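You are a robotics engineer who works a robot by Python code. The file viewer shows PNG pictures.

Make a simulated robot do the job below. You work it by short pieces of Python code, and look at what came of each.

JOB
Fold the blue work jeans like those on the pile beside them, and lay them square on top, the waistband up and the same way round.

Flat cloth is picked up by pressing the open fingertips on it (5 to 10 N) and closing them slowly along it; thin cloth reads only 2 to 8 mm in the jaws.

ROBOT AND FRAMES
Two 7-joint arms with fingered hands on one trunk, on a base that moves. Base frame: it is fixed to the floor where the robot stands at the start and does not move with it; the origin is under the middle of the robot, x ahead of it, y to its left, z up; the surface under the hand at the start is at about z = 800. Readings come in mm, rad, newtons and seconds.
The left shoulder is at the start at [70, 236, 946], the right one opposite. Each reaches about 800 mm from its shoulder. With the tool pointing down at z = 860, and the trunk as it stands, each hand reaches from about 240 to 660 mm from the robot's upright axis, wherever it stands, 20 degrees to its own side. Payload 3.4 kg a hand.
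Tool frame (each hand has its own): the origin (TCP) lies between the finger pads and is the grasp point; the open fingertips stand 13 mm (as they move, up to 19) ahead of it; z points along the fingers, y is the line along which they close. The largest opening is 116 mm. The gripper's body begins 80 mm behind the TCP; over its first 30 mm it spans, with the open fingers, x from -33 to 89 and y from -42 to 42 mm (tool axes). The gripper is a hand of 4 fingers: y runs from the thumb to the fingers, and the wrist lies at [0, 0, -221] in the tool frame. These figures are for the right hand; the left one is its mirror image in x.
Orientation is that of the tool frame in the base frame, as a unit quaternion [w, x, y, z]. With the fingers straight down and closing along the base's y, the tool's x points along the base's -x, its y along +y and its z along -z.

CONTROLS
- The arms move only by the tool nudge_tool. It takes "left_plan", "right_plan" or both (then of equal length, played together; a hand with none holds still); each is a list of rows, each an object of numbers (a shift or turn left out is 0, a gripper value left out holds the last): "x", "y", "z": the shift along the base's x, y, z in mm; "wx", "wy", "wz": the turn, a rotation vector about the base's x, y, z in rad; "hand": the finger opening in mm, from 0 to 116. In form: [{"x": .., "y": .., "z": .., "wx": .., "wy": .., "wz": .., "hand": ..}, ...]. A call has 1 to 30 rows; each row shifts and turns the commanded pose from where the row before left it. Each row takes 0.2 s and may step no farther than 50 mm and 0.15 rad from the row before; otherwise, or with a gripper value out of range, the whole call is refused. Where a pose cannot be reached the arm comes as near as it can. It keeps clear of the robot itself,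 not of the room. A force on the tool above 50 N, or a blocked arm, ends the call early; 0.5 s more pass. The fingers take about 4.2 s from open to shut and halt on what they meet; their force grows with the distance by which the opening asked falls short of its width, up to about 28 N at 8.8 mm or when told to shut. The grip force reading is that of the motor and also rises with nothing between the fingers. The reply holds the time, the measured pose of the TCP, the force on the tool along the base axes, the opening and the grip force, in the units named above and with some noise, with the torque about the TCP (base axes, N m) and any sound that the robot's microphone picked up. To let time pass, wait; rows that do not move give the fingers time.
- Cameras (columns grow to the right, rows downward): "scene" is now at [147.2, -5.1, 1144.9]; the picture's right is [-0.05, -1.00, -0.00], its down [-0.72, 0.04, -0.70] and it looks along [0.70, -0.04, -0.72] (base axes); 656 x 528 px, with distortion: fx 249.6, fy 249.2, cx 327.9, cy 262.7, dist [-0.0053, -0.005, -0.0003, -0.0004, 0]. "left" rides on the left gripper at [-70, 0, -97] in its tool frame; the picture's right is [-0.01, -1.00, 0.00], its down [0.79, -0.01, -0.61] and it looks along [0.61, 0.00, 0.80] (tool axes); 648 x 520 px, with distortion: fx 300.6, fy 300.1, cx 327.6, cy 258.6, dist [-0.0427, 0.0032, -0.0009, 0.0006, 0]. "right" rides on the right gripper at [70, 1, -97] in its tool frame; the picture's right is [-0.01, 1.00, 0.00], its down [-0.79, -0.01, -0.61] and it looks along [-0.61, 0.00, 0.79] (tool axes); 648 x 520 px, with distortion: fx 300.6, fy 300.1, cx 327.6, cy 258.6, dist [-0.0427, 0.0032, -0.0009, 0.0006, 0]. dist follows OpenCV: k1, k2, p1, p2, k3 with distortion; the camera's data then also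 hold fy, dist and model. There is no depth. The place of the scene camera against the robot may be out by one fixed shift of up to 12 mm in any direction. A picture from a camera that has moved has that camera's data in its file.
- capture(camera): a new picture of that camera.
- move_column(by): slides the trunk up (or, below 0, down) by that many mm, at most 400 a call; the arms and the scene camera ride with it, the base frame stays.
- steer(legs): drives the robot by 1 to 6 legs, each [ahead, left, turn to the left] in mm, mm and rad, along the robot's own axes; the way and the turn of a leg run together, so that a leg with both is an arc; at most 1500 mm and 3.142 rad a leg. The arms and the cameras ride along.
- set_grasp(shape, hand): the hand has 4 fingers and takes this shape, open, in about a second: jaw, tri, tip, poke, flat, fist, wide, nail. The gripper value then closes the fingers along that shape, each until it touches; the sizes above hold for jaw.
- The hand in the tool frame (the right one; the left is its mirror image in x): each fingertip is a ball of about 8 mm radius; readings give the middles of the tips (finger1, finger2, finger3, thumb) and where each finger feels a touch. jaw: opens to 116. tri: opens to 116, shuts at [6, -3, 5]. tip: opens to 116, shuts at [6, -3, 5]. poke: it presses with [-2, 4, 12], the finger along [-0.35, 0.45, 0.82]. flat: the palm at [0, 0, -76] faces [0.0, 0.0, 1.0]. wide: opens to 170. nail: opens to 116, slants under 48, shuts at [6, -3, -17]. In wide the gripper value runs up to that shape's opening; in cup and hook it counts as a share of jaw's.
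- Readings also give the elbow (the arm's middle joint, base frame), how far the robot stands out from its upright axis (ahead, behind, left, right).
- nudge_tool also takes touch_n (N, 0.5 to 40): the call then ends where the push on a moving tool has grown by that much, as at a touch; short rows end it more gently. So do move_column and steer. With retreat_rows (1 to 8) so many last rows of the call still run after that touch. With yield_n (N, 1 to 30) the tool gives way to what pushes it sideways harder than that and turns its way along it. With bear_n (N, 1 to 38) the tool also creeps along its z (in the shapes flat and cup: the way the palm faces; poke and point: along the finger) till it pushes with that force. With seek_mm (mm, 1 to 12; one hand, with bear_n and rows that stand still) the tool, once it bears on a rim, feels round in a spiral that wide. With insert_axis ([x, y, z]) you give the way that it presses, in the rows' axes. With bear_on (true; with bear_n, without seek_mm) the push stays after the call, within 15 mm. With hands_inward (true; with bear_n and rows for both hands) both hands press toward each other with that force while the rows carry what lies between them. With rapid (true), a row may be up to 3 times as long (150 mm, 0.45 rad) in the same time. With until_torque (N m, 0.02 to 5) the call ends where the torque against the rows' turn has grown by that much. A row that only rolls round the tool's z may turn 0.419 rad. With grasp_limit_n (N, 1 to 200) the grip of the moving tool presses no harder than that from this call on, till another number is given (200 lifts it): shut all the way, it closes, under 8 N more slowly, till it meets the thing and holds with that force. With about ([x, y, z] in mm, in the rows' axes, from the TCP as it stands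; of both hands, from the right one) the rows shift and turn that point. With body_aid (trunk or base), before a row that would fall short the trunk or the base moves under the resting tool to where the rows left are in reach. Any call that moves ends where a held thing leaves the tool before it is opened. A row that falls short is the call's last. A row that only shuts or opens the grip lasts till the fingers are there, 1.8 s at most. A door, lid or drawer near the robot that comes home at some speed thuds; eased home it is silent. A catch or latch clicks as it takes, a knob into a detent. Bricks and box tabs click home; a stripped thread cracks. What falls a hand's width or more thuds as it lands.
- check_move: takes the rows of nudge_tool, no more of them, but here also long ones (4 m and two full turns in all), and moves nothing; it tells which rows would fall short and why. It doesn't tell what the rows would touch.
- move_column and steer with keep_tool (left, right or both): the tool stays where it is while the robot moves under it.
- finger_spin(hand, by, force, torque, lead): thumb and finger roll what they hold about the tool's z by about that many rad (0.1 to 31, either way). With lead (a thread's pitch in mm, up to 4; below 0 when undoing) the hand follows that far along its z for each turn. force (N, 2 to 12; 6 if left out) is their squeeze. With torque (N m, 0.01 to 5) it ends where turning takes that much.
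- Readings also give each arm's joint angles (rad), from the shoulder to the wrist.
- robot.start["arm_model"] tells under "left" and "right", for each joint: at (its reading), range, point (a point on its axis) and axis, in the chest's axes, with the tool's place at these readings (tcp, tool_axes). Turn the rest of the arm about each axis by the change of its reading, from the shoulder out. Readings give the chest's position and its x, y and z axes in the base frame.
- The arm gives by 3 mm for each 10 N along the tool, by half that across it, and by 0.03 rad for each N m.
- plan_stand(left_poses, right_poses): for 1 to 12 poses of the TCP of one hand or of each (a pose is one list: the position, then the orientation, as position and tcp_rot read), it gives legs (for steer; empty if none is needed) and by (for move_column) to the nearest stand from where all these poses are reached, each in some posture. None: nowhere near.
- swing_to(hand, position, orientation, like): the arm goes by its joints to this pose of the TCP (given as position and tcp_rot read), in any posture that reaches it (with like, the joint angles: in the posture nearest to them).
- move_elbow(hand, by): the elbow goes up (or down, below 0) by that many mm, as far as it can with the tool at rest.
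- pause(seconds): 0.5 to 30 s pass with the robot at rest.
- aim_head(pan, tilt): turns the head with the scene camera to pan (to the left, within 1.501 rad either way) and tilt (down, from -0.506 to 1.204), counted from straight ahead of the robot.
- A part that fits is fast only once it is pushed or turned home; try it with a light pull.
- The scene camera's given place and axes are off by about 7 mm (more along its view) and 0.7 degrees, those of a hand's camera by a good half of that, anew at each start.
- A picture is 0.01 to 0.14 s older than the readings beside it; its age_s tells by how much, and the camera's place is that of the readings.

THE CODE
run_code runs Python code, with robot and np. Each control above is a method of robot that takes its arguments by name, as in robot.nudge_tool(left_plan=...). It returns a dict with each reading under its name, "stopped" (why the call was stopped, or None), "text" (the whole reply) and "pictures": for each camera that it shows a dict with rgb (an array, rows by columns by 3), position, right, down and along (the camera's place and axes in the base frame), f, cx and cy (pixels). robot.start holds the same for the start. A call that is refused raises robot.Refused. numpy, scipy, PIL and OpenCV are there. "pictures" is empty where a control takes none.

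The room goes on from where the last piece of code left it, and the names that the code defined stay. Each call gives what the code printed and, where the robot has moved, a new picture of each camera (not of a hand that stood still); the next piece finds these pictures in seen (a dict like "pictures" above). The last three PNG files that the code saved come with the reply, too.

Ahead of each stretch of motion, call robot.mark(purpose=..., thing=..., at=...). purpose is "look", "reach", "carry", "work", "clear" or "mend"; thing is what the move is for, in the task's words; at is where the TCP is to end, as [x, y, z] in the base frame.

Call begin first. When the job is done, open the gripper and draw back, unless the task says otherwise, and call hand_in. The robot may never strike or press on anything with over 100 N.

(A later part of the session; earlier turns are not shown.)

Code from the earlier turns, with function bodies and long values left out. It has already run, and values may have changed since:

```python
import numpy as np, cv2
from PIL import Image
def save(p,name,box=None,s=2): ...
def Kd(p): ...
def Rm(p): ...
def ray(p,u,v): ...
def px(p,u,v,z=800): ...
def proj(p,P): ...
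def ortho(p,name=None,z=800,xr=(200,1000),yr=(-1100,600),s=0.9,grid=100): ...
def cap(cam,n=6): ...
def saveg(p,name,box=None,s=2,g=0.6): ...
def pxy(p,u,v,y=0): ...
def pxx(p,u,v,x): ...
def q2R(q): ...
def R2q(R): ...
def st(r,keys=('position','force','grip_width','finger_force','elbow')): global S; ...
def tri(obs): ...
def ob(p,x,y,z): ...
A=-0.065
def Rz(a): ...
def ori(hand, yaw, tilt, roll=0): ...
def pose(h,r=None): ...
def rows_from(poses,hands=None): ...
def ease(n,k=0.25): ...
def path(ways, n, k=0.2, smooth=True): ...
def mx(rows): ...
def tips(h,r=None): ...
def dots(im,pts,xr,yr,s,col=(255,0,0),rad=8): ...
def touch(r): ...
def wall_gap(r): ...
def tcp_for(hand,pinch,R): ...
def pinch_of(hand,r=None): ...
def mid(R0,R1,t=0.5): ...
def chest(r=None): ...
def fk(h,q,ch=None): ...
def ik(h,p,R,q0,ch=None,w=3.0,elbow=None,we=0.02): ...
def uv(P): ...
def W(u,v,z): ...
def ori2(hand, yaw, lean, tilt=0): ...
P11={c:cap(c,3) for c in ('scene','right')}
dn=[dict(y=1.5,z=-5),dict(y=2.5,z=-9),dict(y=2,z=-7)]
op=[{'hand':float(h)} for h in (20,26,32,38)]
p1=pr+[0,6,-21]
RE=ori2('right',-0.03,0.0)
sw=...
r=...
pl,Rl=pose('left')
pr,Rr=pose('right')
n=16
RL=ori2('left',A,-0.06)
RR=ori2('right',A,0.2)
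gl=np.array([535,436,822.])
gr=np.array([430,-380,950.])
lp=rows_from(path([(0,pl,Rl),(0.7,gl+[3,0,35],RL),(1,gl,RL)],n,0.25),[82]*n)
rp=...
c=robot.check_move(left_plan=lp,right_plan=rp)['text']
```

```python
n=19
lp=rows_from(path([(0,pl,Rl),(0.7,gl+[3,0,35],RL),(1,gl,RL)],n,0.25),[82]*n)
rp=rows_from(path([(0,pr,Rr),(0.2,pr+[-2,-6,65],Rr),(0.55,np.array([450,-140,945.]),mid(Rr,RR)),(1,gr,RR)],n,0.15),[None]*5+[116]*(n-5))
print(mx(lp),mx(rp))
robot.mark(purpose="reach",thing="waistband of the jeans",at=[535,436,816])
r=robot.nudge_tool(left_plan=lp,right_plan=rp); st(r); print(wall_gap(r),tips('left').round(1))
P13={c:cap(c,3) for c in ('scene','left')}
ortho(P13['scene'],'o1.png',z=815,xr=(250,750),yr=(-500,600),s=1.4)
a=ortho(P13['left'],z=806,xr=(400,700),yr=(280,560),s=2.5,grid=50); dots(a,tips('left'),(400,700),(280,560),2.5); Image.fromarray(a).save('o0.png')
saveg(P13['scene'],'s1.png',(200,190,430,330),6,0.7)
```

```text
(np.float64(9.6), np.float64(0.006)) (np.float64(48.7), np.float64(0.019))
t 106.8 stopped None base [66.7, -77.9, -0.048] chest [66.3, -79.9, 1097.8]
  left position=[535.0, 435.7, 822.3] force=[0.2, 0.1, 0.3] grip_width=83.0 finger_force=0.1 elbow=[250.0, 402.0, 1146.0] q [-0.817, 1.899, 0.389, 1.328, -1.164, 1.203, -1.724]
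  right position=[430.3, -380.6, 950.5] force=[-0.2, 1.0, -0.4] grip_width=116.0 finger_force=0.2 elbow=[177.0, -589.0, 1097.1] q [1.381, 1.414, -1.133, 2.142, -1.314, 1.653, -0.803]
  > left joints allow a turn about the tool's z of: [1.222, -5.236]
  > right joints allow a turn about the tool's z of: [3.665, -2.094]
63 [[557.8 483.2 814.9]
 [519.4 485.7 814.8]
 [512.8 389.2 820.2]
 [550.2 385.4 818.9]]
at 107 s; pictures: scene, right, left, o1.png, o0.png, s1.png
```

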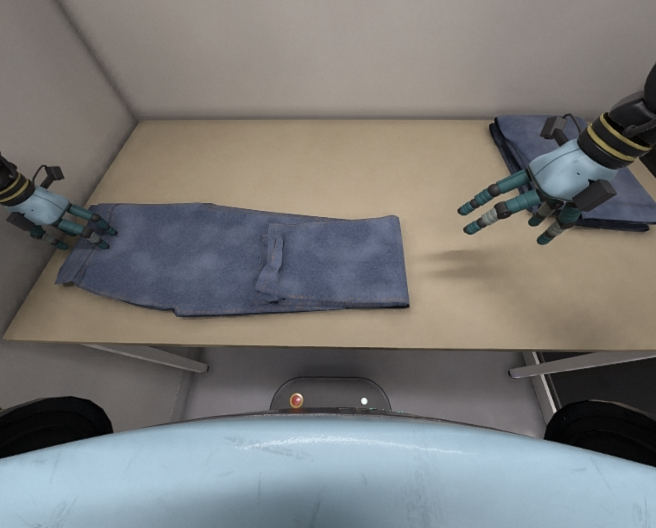

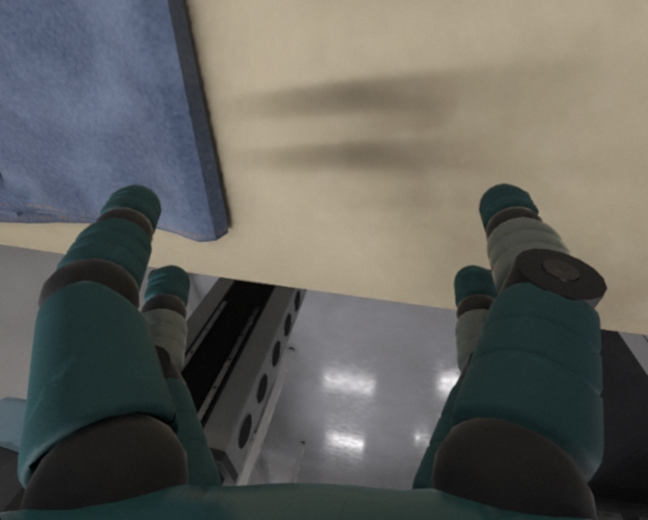

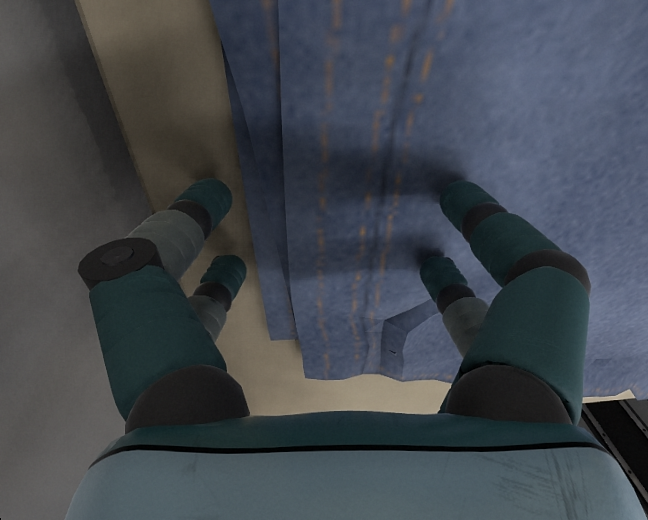

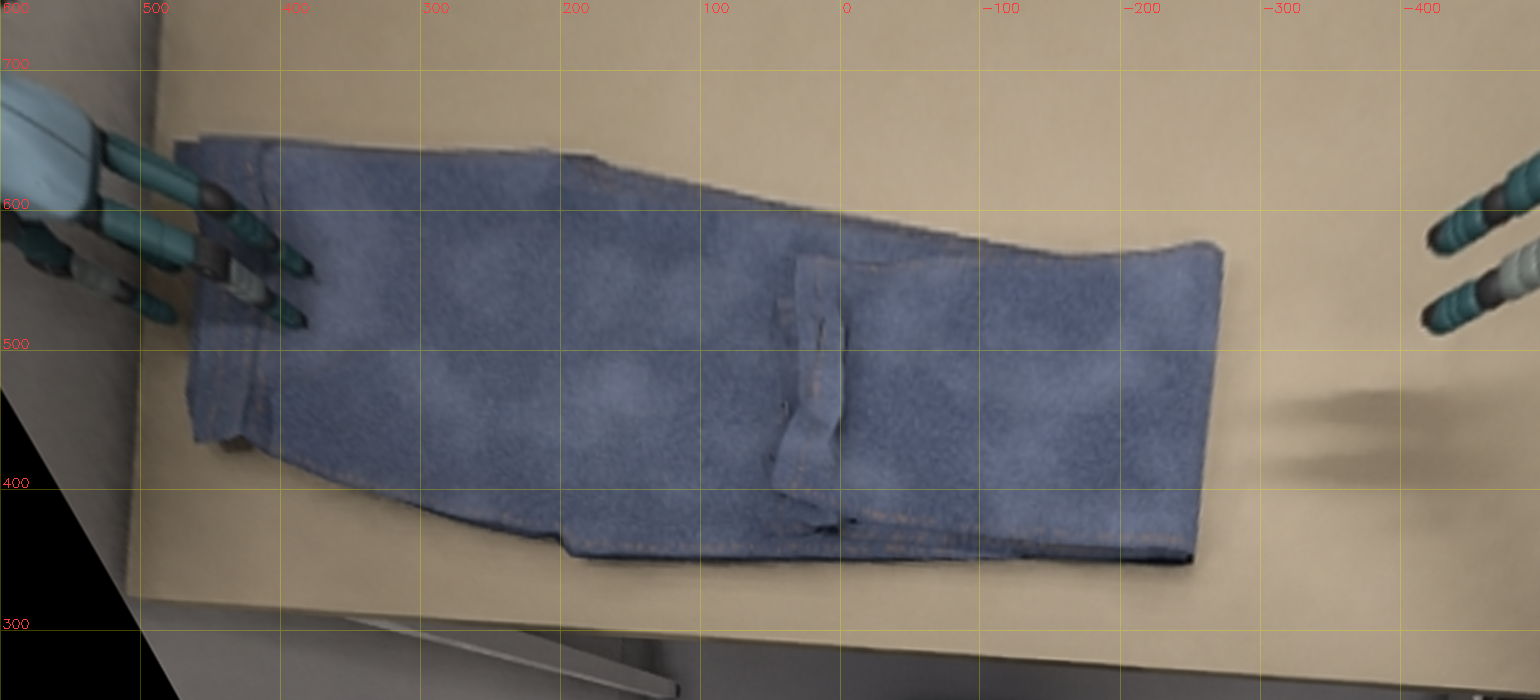

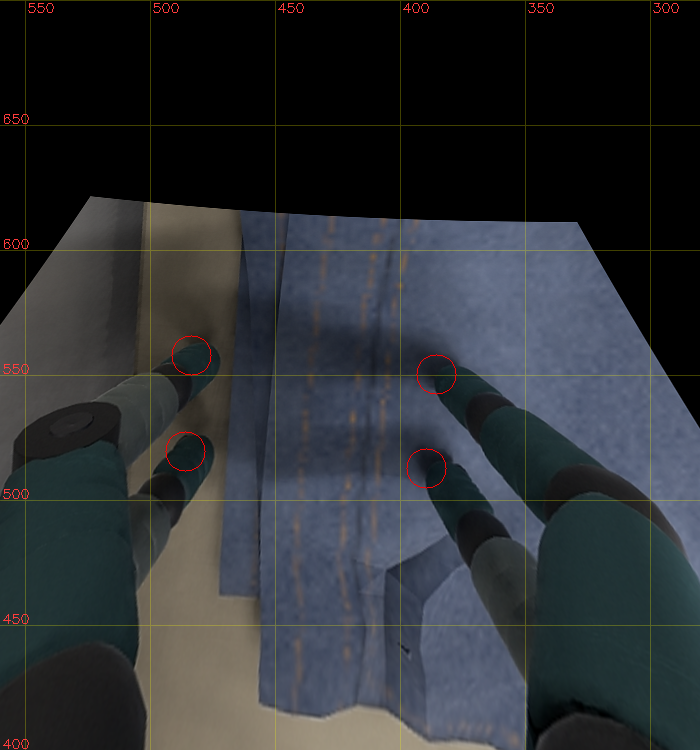

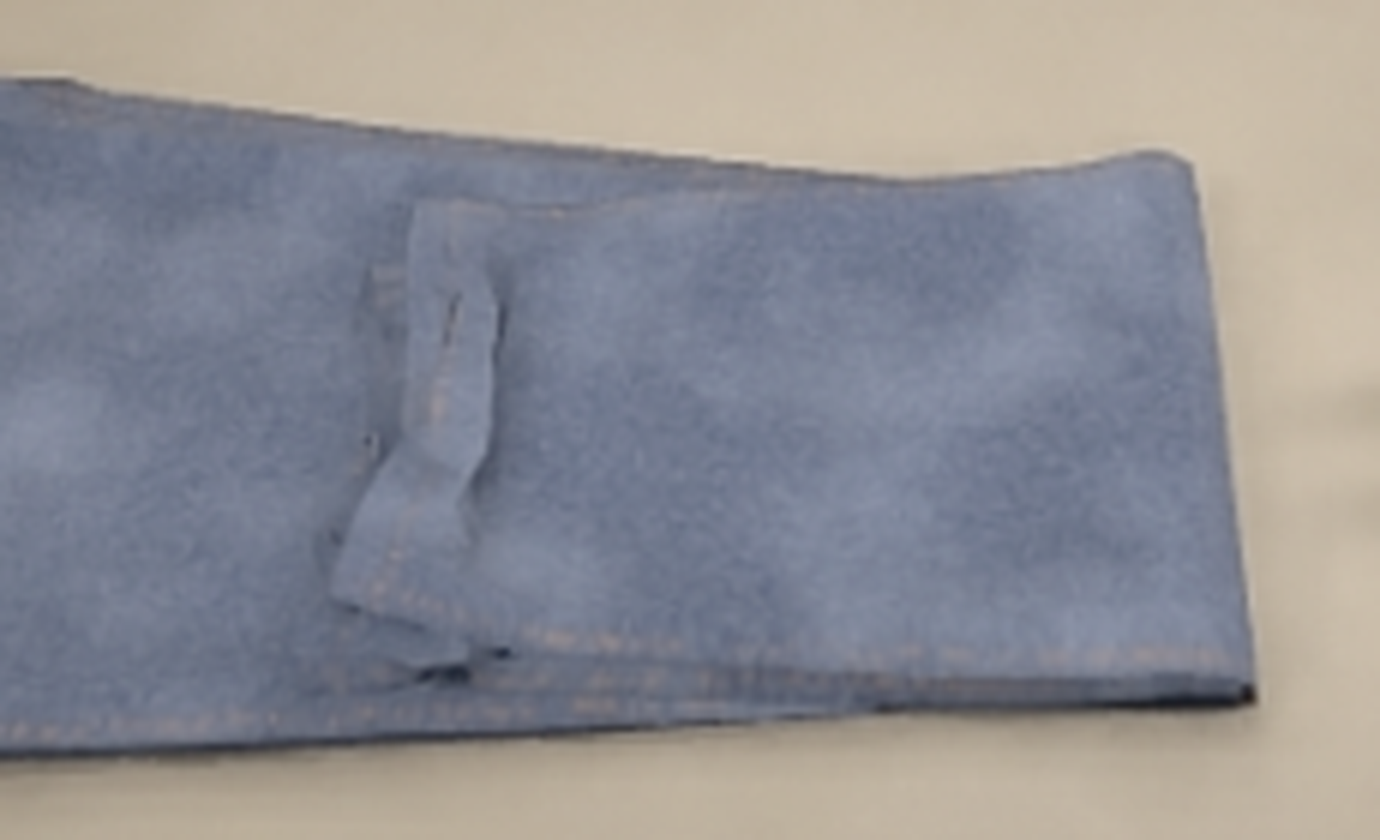

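```python
robot.mark(purpose="work",thing="waistband of the jeans: pinch",at=[535,436,816])
cl=[{}]*7+[{'hand':float(max(0,82-6*(i+1)))} for i in range(14)]+[{'hand':0.}]*1
r=robot.nudge_tool(left_plan=cl,bear_n=7,grasp_limit_n=15); st(r); print(r['left_fingertips'])
saveg(cap('left',2),'l0.png',(130,0,520,440),2.6,0.7)
P14={'scene':cap('scene',3)}
ortho(P14['scene'],'o1.png',z=815,xr=(250,750),yr=(-500,600),s=1.4)
```

```text
t 114.2 stopped None base [66.7, -77.9, -0.048] chest [65.4, -81.5, 1097.8]
  left position=[534.9, 432.4, 816.4] force=[-0.1, -2.7, 7.0] grip_width=16.6 finger_force=15.6 elbow=[253.0, 401.0, 1145.0] q [-0.846, 1.909, 0.393, 1.321, -1.143, 1.182, -1.726]
  right position=[429.8, -382.1, 950.5] force=[-0.2, 1.2, 0.2] grip_width=116.0 finger_force=0.1 elbow=[178.0, -589.0, 1097.0] q [1.381, 1.412, -1.133, 2.14, -1.314, 1.656, -0.803]
  > left joints allow a turn about the tool's z of: [1.222, -5.236]
[[-18.8, 7.7, 0.9], [19.4, 8.5, 2.0], [18.9, -10.8, 1.7], [-18.7, -14.6, 3.1]]
at 114 s; pictures: scene, left, l0.png, o1.png
```

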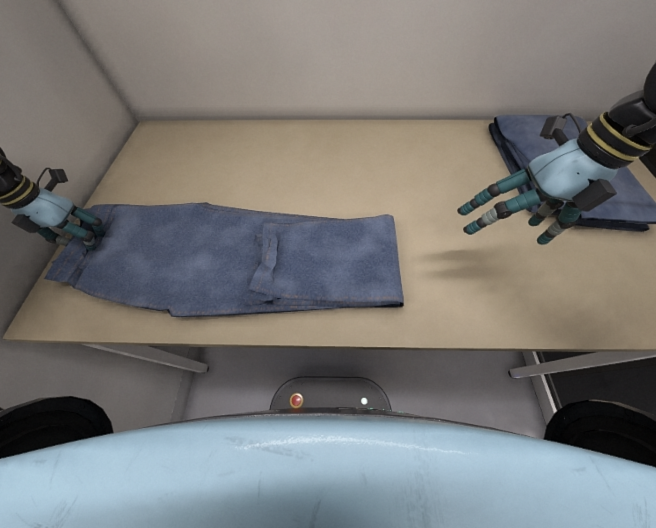

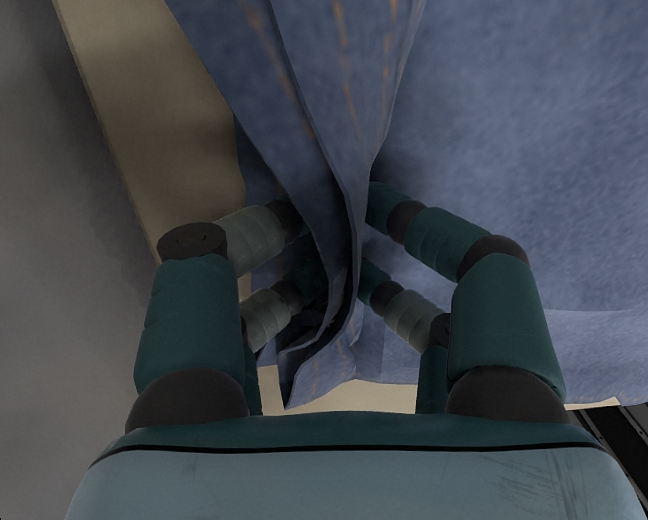

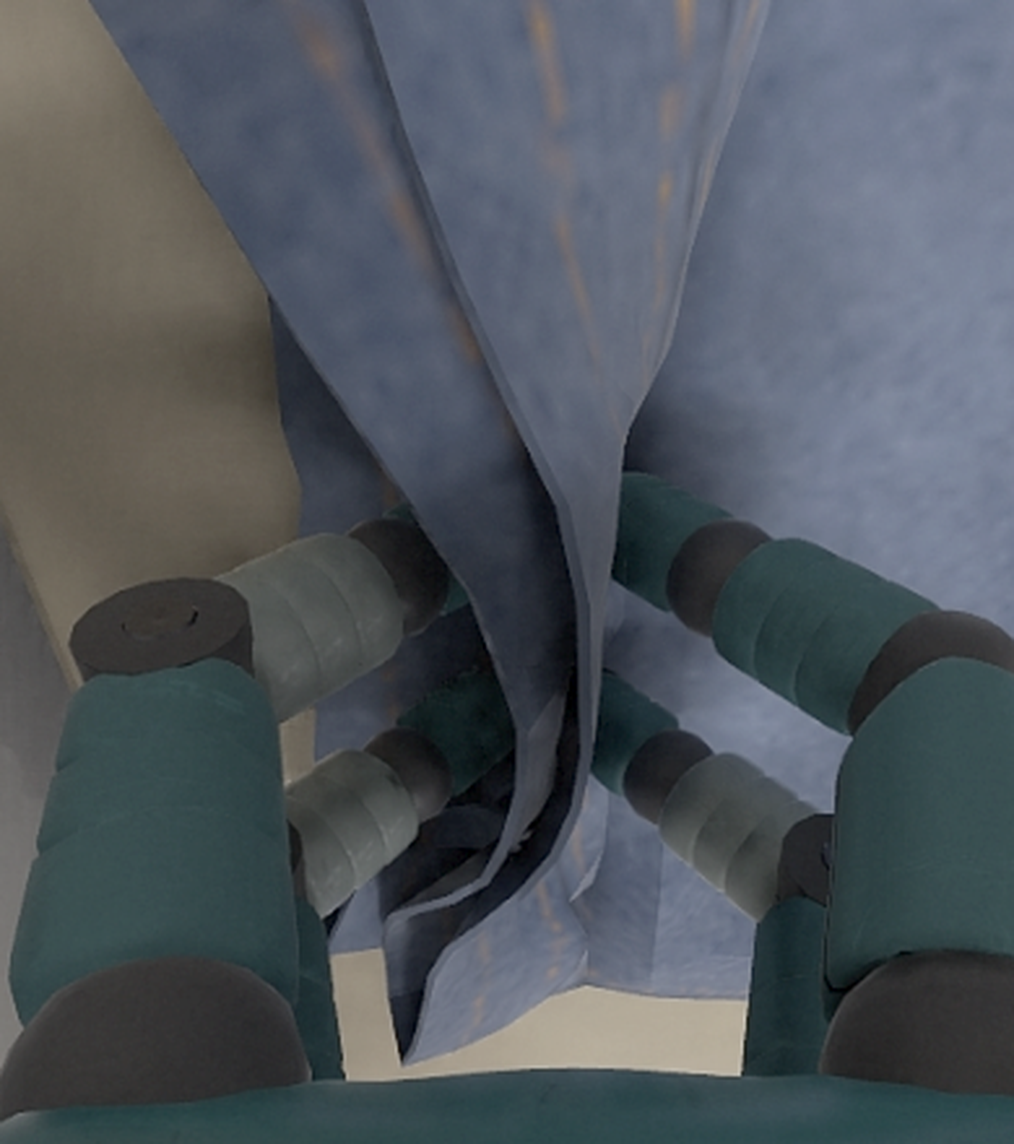

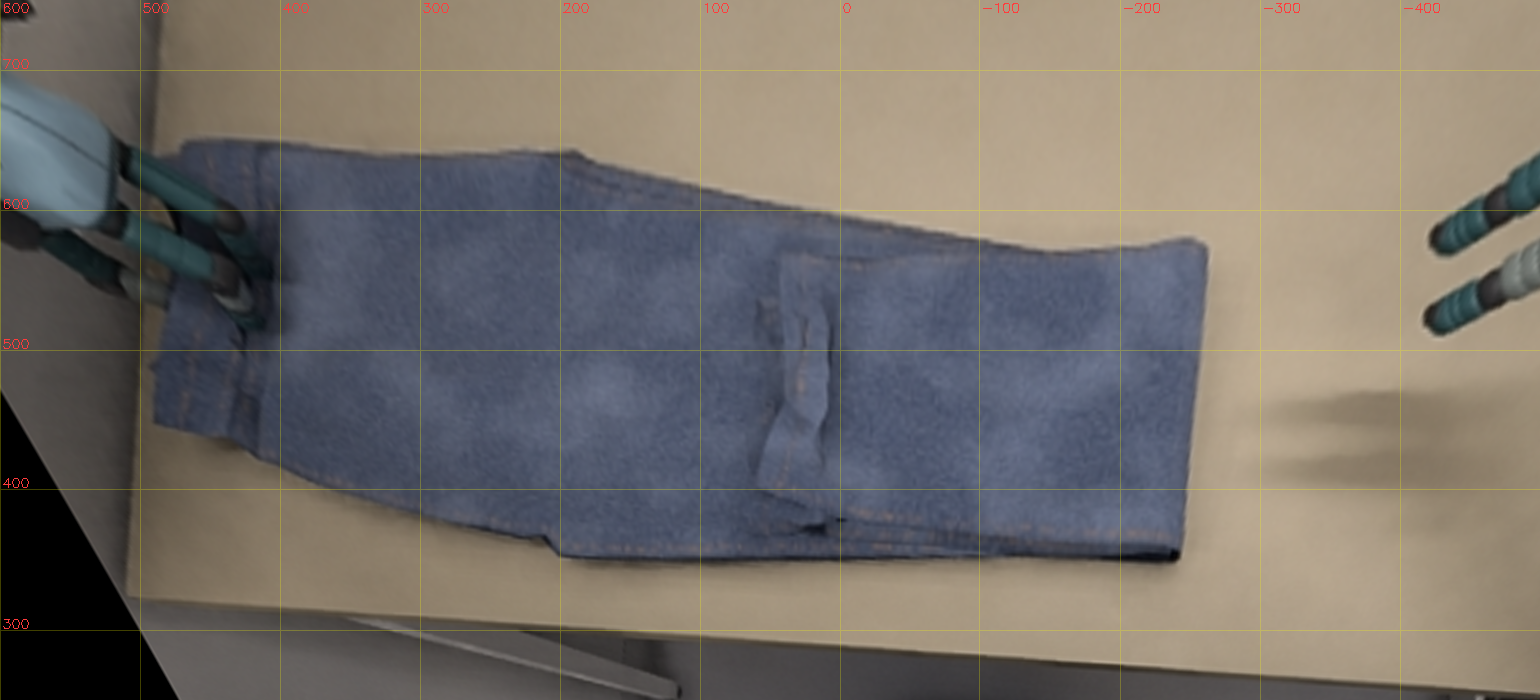

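```python
a=ortho(cap('left',2),z=803,xr=(400,700),yr=(280,560),s=2.5,grid=50); dots(a,tips('left'),(400,700),(280,560),2.5)
robot.mark(purpose="work",thing="waistband of the jeans: fold over",at=[535,426,866])
r=robot.nudge_tool(left_plan=[dict(z=5),dict(z=10,y=-1),dict(z=14,y=-2),dict(z=13,y=-2),dict(z=8,y=-1)]); st(r); print(r['left_fingertips'])
p=cap('left',2)
b=ortho(p,z=803,xr=(400,700),yr=(280,560),s=2.5,grid=50); Image.fromarray((255*(np.hstack([a,b])/255.)**0.6).astype(np.uint8)).save('o0.png')
saveg(p,'l0.png',(130,0,520,440),2.6,0.6)
saveg(cap('scene',3),'s1.png',(0,160,200,330),6,0.7)
```

```text
t 115.6 stopped None base [66.7, -77.9, -0.048] chest [66.4, -80.1, 1097.8]
  left position=[534.9, 428.6, 862.5] force=[0.2, -2.0, -1.3] grip_width=14.4 finger_force=14.7 elbow=[239.0, 404.0, 1154.0] q [-0.674, 1.883, 0.368, 1.367, -1.192, 1.312, -1.684]
  right position=[430.3, -380.9, 950.8] force=[-0.4, 1.0, 0.0] grip_width=116.0 finger_force=0.1 elbow=[178.0, -589.0, 1097.0] q [1.382, 1.414, -1.133, 2.142, -1.314, 1.656, -0.801]
  > left joints allow a turn about the tool's z of: [1.222, -5.236]
[[-19.1, 7.1, 1.9], [19.4, 8.5, 2.0], [19.0, -9.5, 3.0], [-19.1, -12.9, 3.1]]
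at 116 s; pictures: scene, left, o0.png, l0.png, s1.png
```

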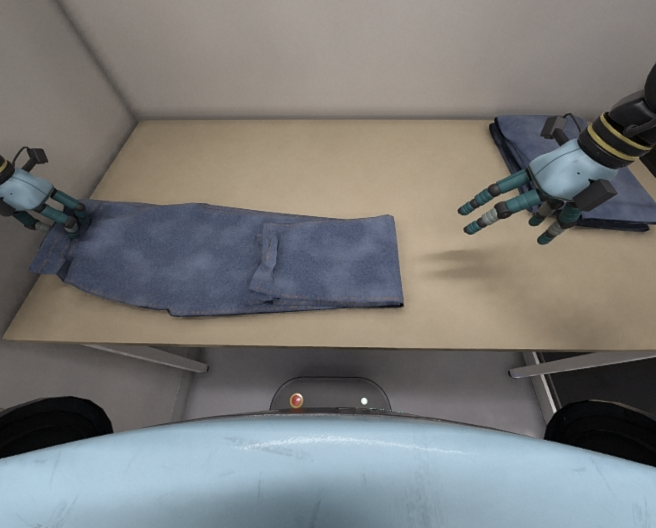

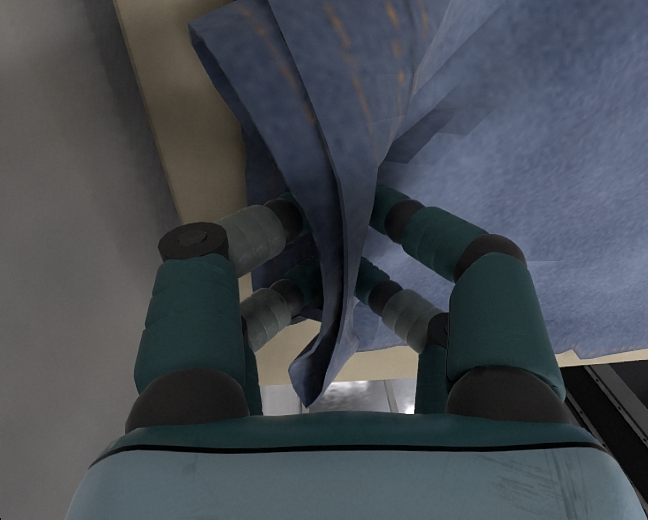

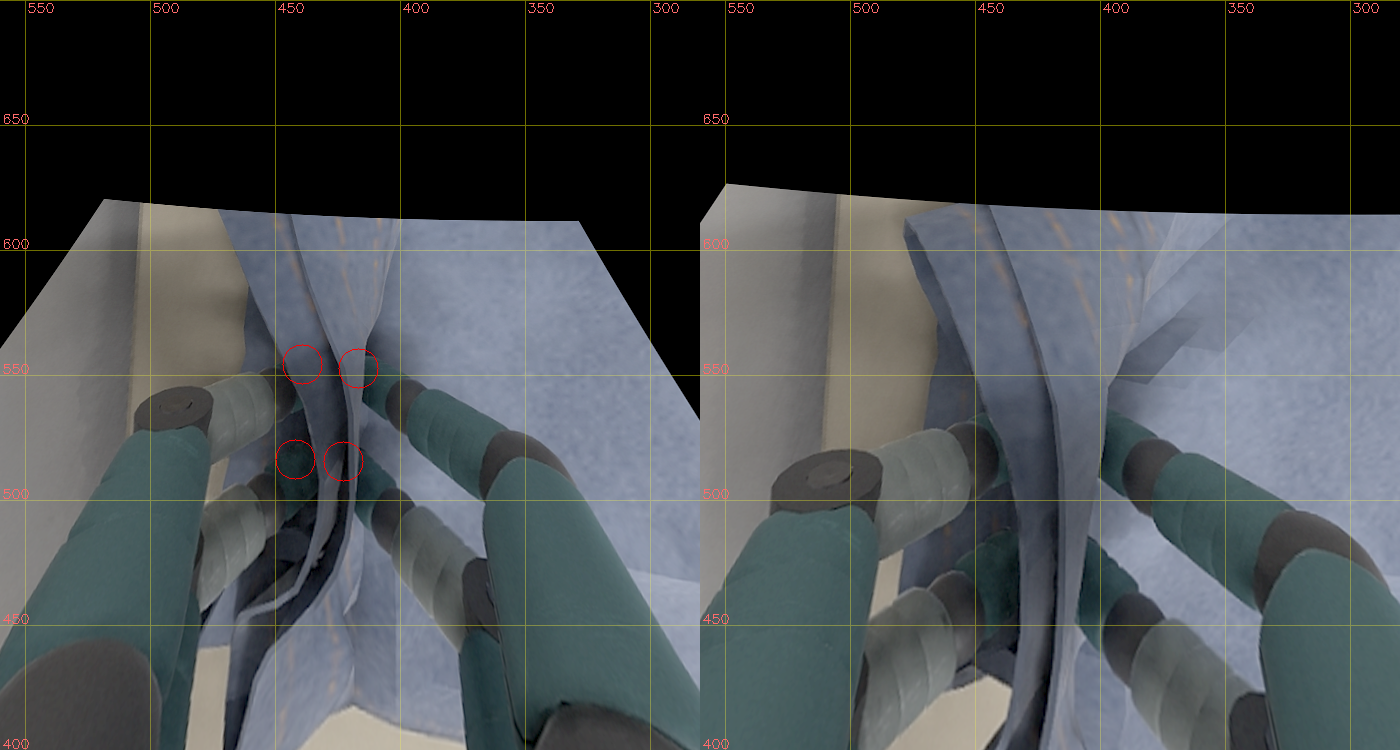

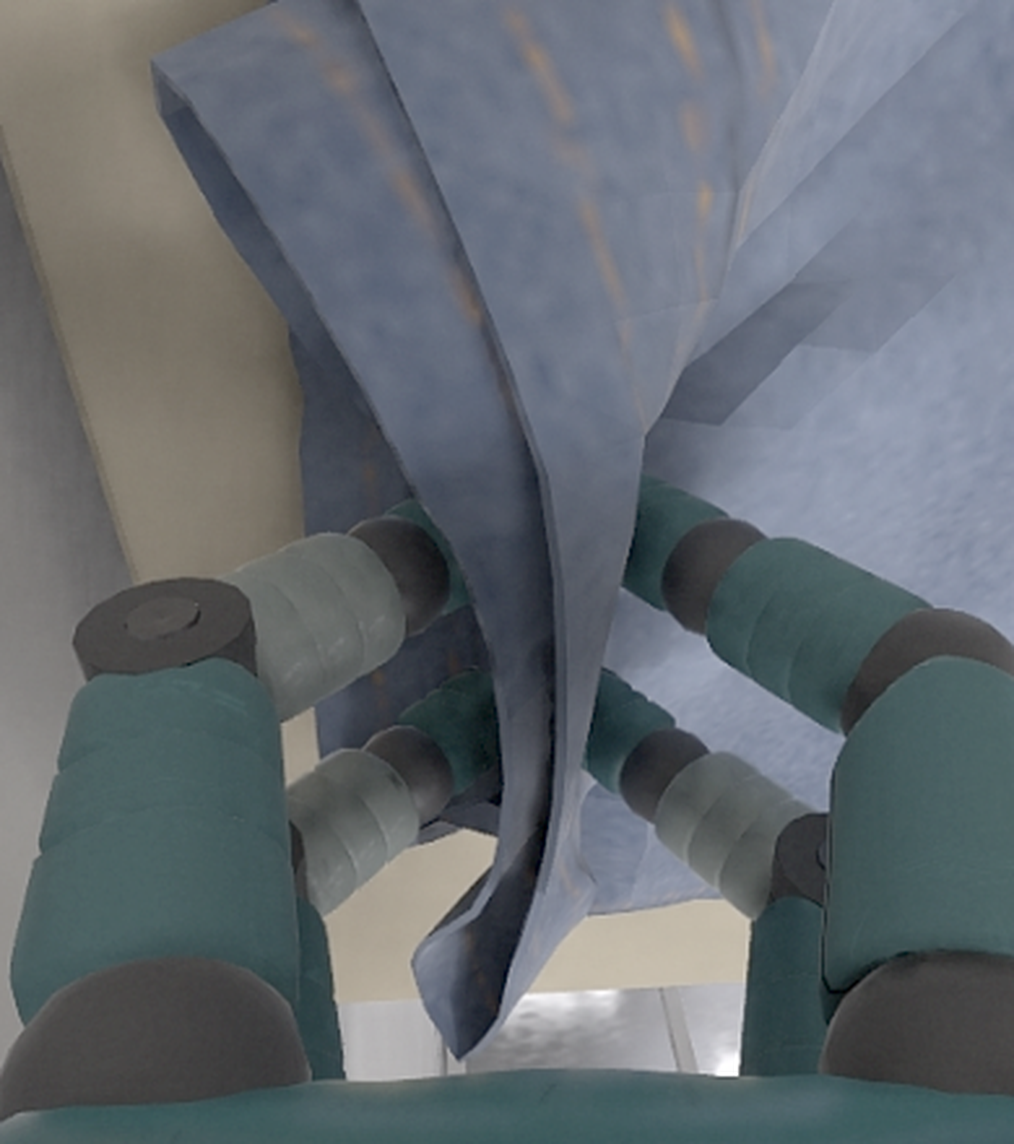

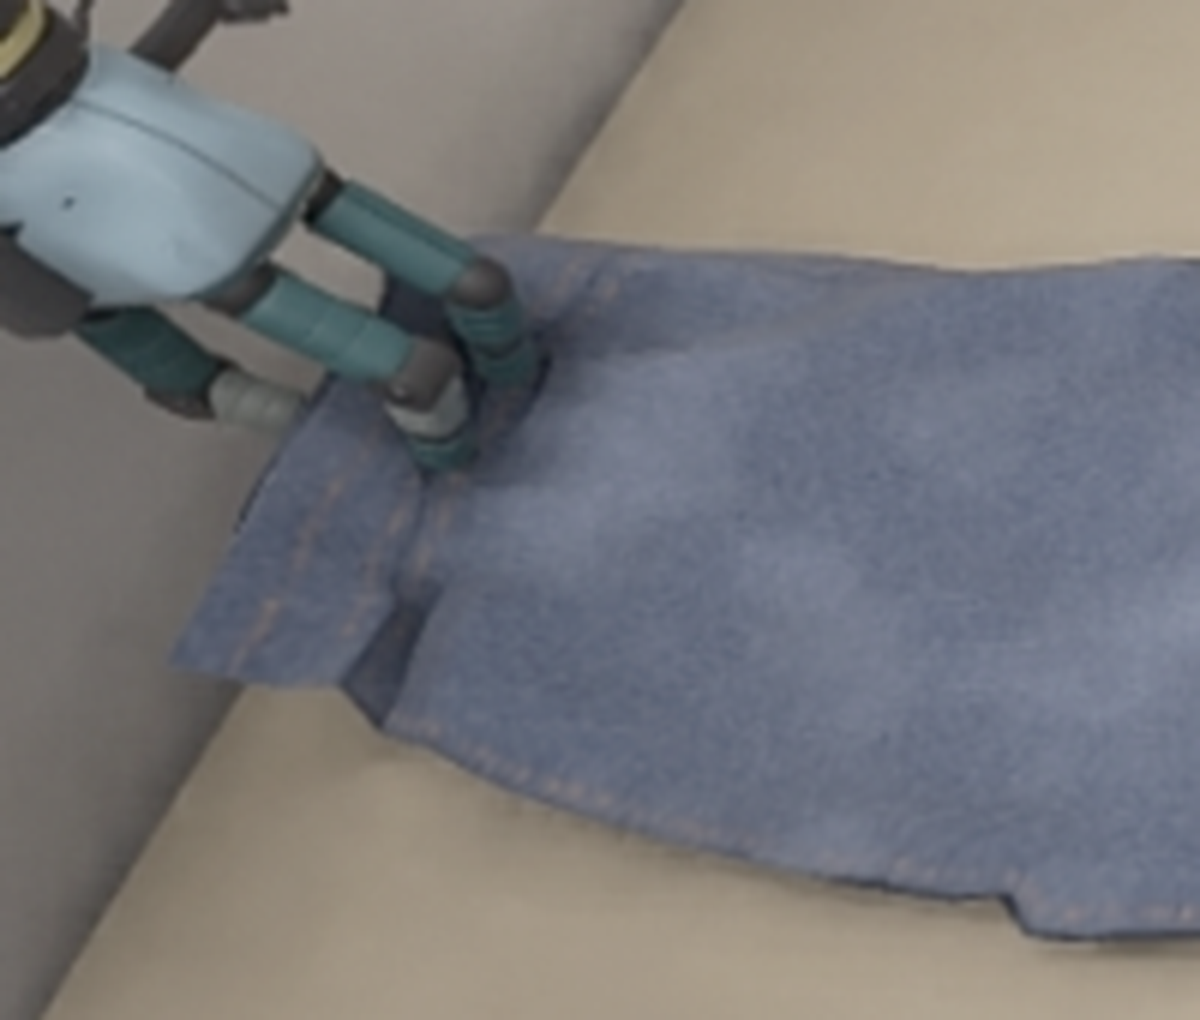

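```python
pl,Rl=pose('left'); n=10
R1=ori2('left',-0.04,-0.15)
lp=rows_from(path([(0,pl,Rl),(0.5,np.array([533,385,975.]),mid(Rl,R1)),(1,np.array([531,292,1070.]),R1)],n,0.25)); print(mx(lp))
c=robot.check_move(left_plan=lp)['text']; print(c)
if c.startswith('every'):
    robot.mark(purpose="work",thing="waistband of the jeans: fold over",at=[531,292,1070])
    r=robot.nudge_tool(left_plan=lp); st(r); print(r['left_fingertips'],wall_gap(r))
    P15={c:cap(c,3) for c in ('scene','left','right')}
    a=ortho(P15['right'],z=812,xr=(300,600),yr=(-350,-50),s=2.5,grid=50); b=ortho(P15['scene'],z=812,xr=(300,600),yr=(-350,-50),s=2.5,grid=50)
    Image.fromarray(np.hstack([a,b])).save('o0.png')
```

```text
(np.float64(36.6), np.float64(0.012))
every row is in reach
left fingertips at the last pose, as now bent (base frame): [[550.0, 298.0, 1067.0], [512.0, 302.0, 1067.0], [512.0, 283.0, 1068.0], [550.0, 278.0, 1069.0]]
t 118.4 stopped None base [66.7, -77.9, -0.048] chest [66.6, -80.2, 1097.9]
  left position=[531.3, 292.3, 1070.3] force=[0.1, -0.2, -2.4] grip_width=14.1 finger_force=14.5 elbow=[236.0, 375.0, 1231.0] q [-0.368, 2.107, 0.553, 1.494, -0.937, 1.691, -1.339]
  right position=[430.3, -380.9, 950.7] force=[-0.3, 1.0, -0.4] grip_width=116.0 finger_force=0.0 elbow=[177.0, -589.0, 1097.0] q [1.382, 1.414, -1.133, 2.142, -1.314, 1.656, -0.801]
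  > left joints allow a turn about the tool's z of: [1.745, -4.538]
[[-19.1, 7.1, 1.9], [19.4, 8.5, 2.0], [19.0, -9.5, 3.0], [-17.7, -13.1, 2.4]] 91
at 119 s; pictures: scene, left, o0.png
```

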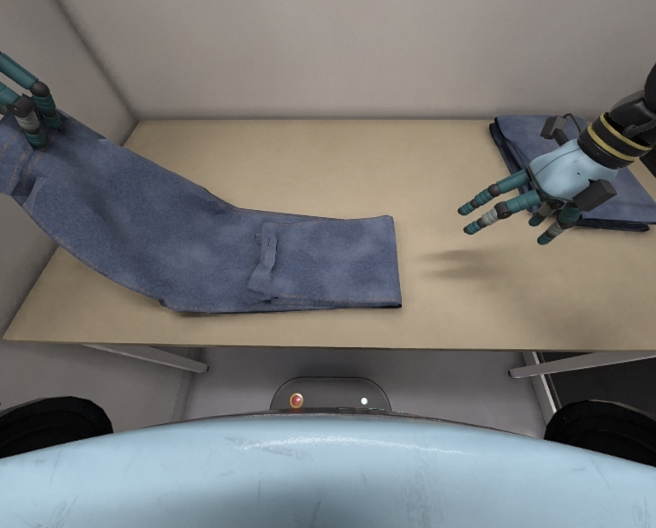

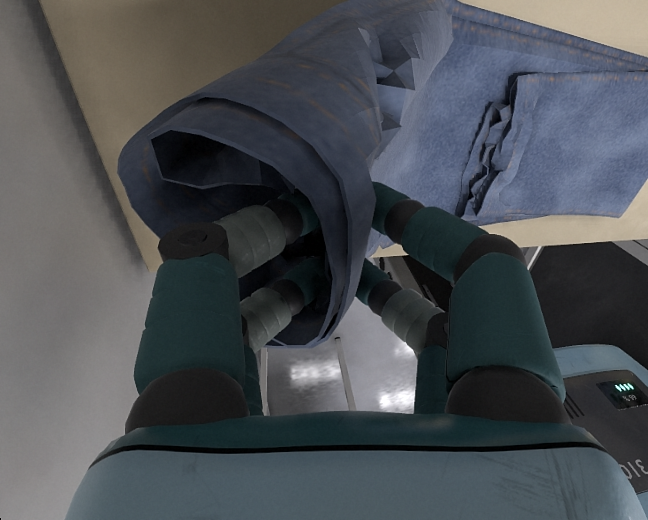

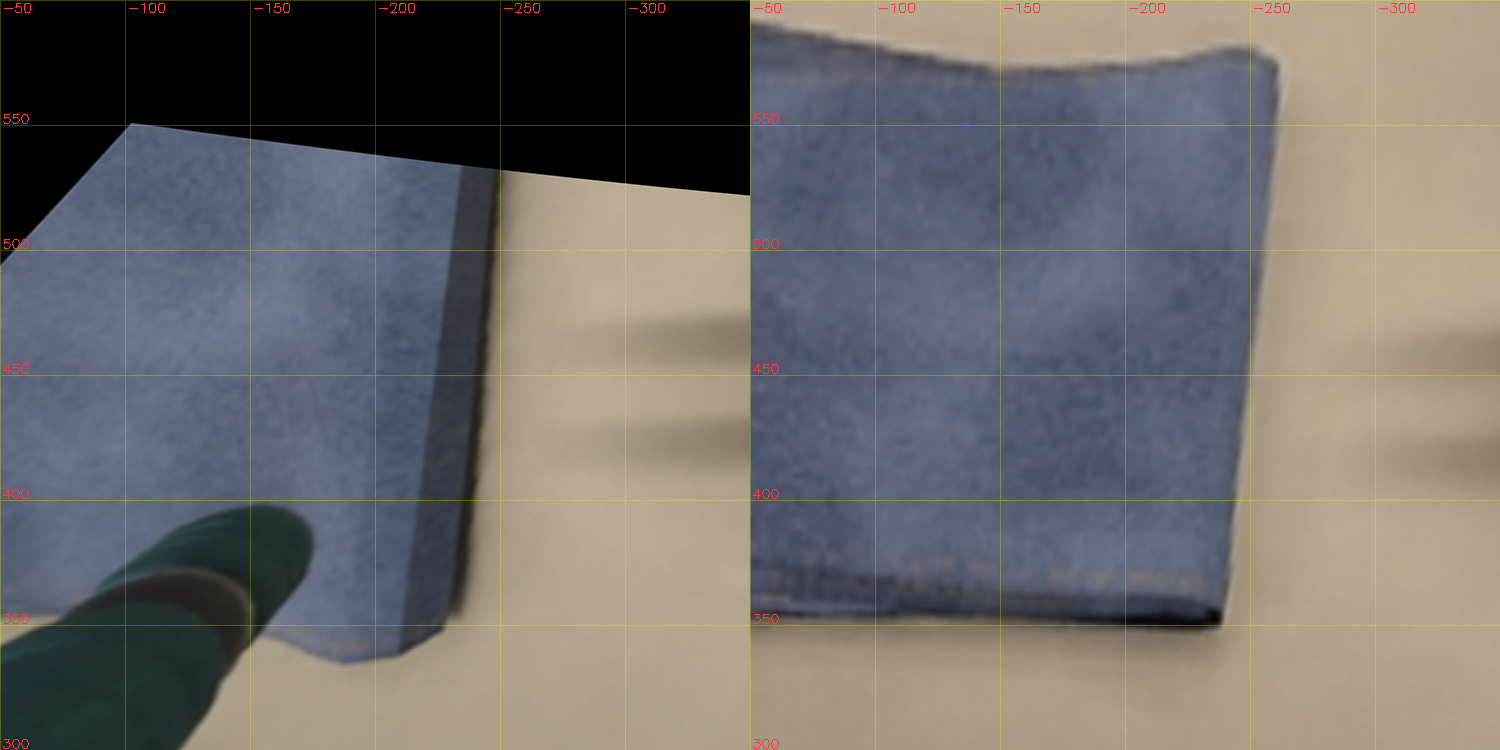

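```python
saveg(P15['left'],'l0.png',(90,0,500,420),2.8,0.5)
saveg(P15['scene'],'s1.png',(0,60,300,330),4.5,0.6)
```

```text
at 119 s; pictures: l0.png, s1.png
```

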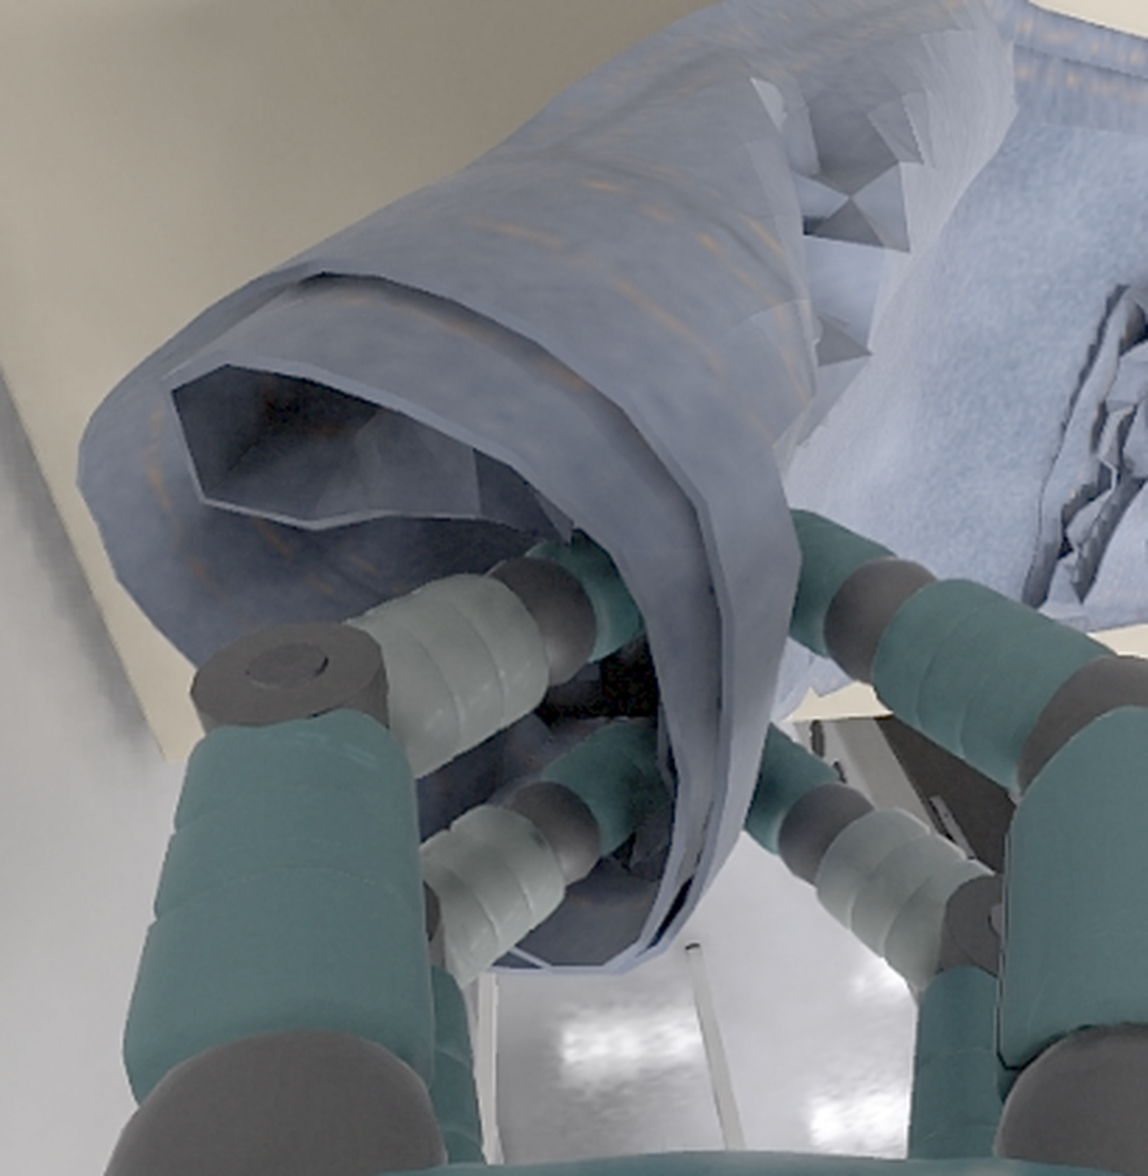

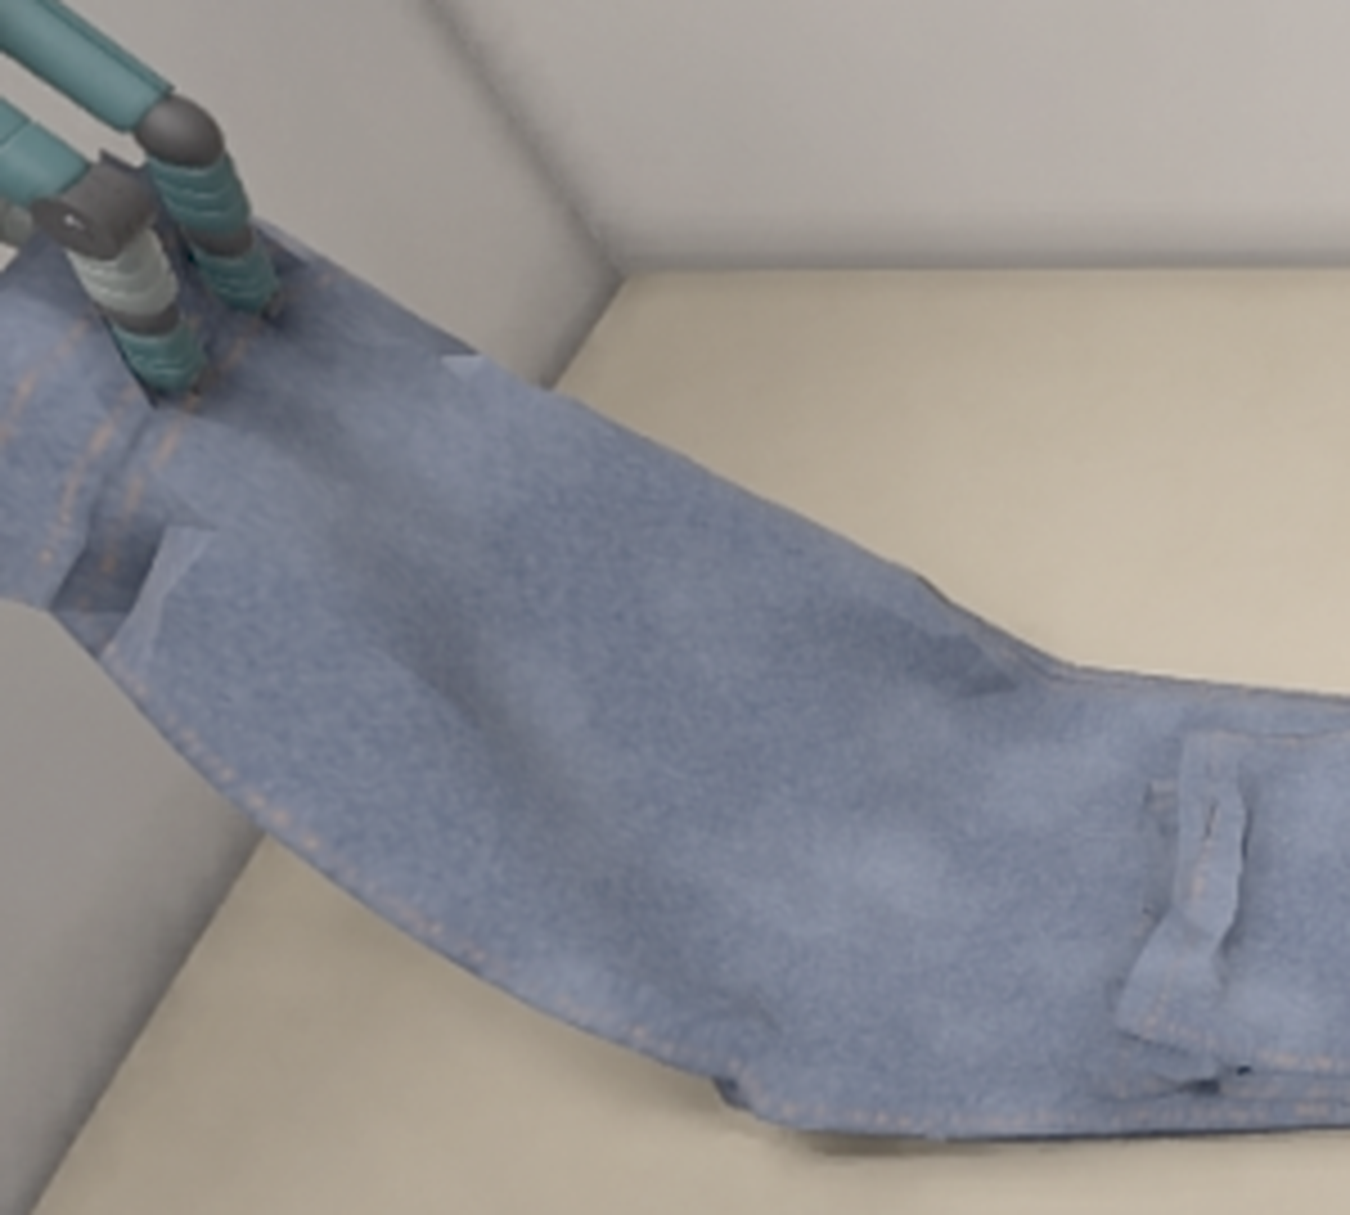

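```python
robot.mark(purpose="work",thing="waistband of the jeans: fold over",at=[528,92,1070])
r=robot.steer(legs=[[6,-200,0]]); st(r); print(r['stands out'])
pl,Rl=pose('left'); n=14
for ln in (0.7,0.55,0.4):
    RE=ori2('left',0.015,ln)
    ways=[(0,pl,Rl),(0.3,np.array([526,-20,1075.]),mid(Rl,RE,0.3)),(0.65,np.array([524,-140,1010.]),mid(Rl,RE,0.7)),(1,np.array([522,-205,910.]),RE)]
    lp=rows_from(path(ways,n,0.2)); c=robot.check_move(left_plan=lp+[dict(y=-15,z=-45)])['text']; print(ln,mx(lp),c.split('\n')[0])
    if c.startswith('every'): break
```

```text
t 120.6 stopped None base [57.9, -284.5, -0.059] chest [61.4, -282.0, 1097.9]
  left position=[527.0, 89.8, 1070.6] force=[0.4, -0.6, -1.5] grip_width=14.1 finger_force=15.1 elbow=[231.0, 174.0, 1231.0] q [-0.368, 2.107, 0.553, 1.492, -0.939, 1.691, -1.339]
  right position=[424.6, -583.4, 950.3] force=[-0.2, 0.9, 0.1] grip_width=116.0 finger_force=0.1 elbow=[171.0, -790.0, 1097.0] q [1.382, 1.414, -1.133, 2.142, -1.314, 1.656, -0.803]
[540.0, 260.0, 530.0, 570.0]
0.7 (np.float64(37.7), np.float64(0.086)) left hand would fall short: row 8, 9, 10, 11, 12, 13, 15 (row 8: joint 1, 2, 6 at its end (1 is at the shoulder); short by 7.0 mm and 0.017 rad; another posture of the arm reaches the last pose; with body_aid the robot looks for a place from which the rows are in reach)
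0.55 (np.float64(37.7), np.float64(0.071)) left hand would fall short: row 9, 10, 11, 12, 13, 15 (row 9: joint 1, 2 at its end (1 is at the shoulder); short by 20.0 mm and 0.035 rad; another posture of the arm reaches the last pose; with body_aid the robot looks for a place from which the rows are in reach)
0.4 (np.float64(37.7), np.float64(0.056)) left hand would fall short: row 10, 11, 12, 13, 15 (row 10: joint 1, 2 at its end (1 is at the shoulder); short by 30.0 mm and 0.035 rad; another posture of the arm reaches the last pose; with body_aid the robot looks for a place from which the rows are in reach)
at 122 s; pictures: scene, right, left
```

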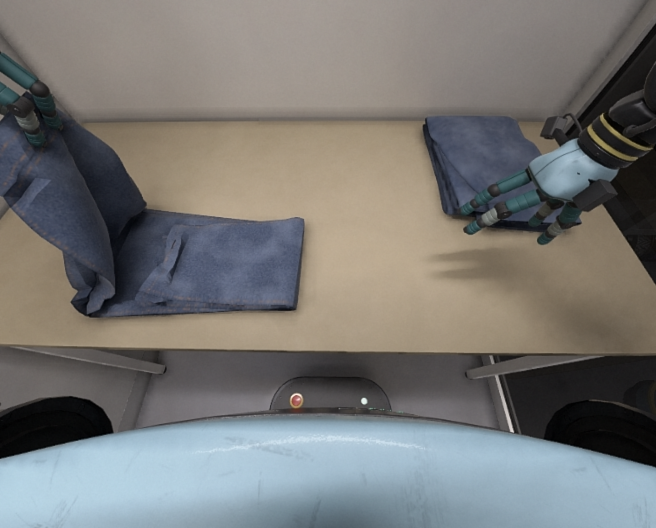

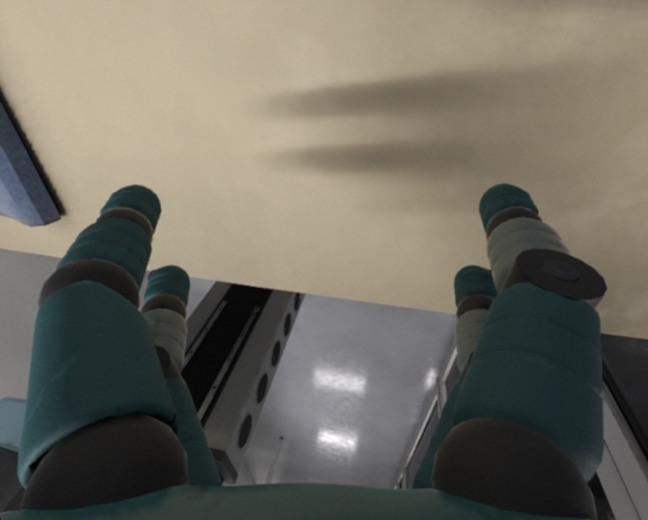

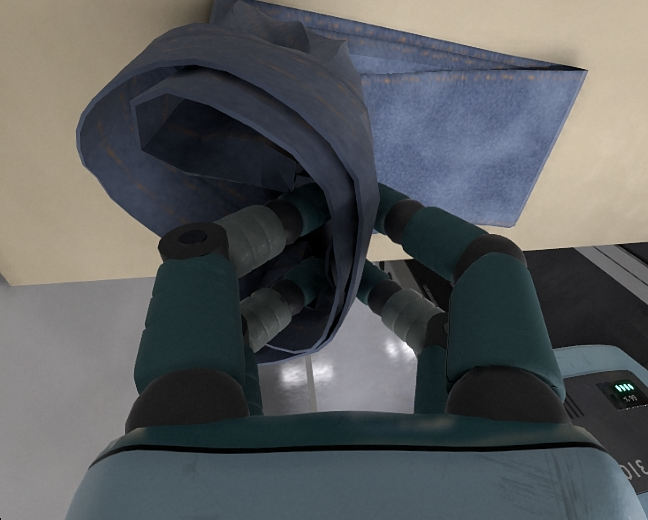

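```python
P16={c:cap(c,3) for c in ('scene',)}
saveg(P16['scene'],'s1.png',(0,60,320,330),4.2,0.6)
ortho(P16['scene'],'o0.png',z=800,xr=(200,1050),yr=(-1100,-300),s=1.1)
c,C=chest(); ch2=(c+C@np.array([8,-200,0]),C)
q=np.array(S['left_joint angles'])
for ln in (0.7,0.5):
    RE=ori2('left',0.015,ln); qq=q.copy()
    for p_,R_ in path([(0,np.array([523,-110,1070.]),Rl),(0.5,np.array([523,-185,980.]),mid(Rl,RE,0.6)),(1,np.array([522,-222,862.]),RE)],6,0):
        qq,e,ea,pts=ik('left',p_,R_,qq,ch2)
    print(ln,qq.round(2),e,ea,pts[3].round())
```

```text
0.7 [-1.13  2.55  0.86  1.84 -1.6   1.67 -0.4 ] 10.7 0.026 [ 370. -127. 1182.]
0.5 [-1.    2.55  0.72  1.85 -1.45  1.44 -0.48] 0.0 0.0 [ 357. -124. 1209.]
at 123 s; pictures: s1.png, o0.png
```

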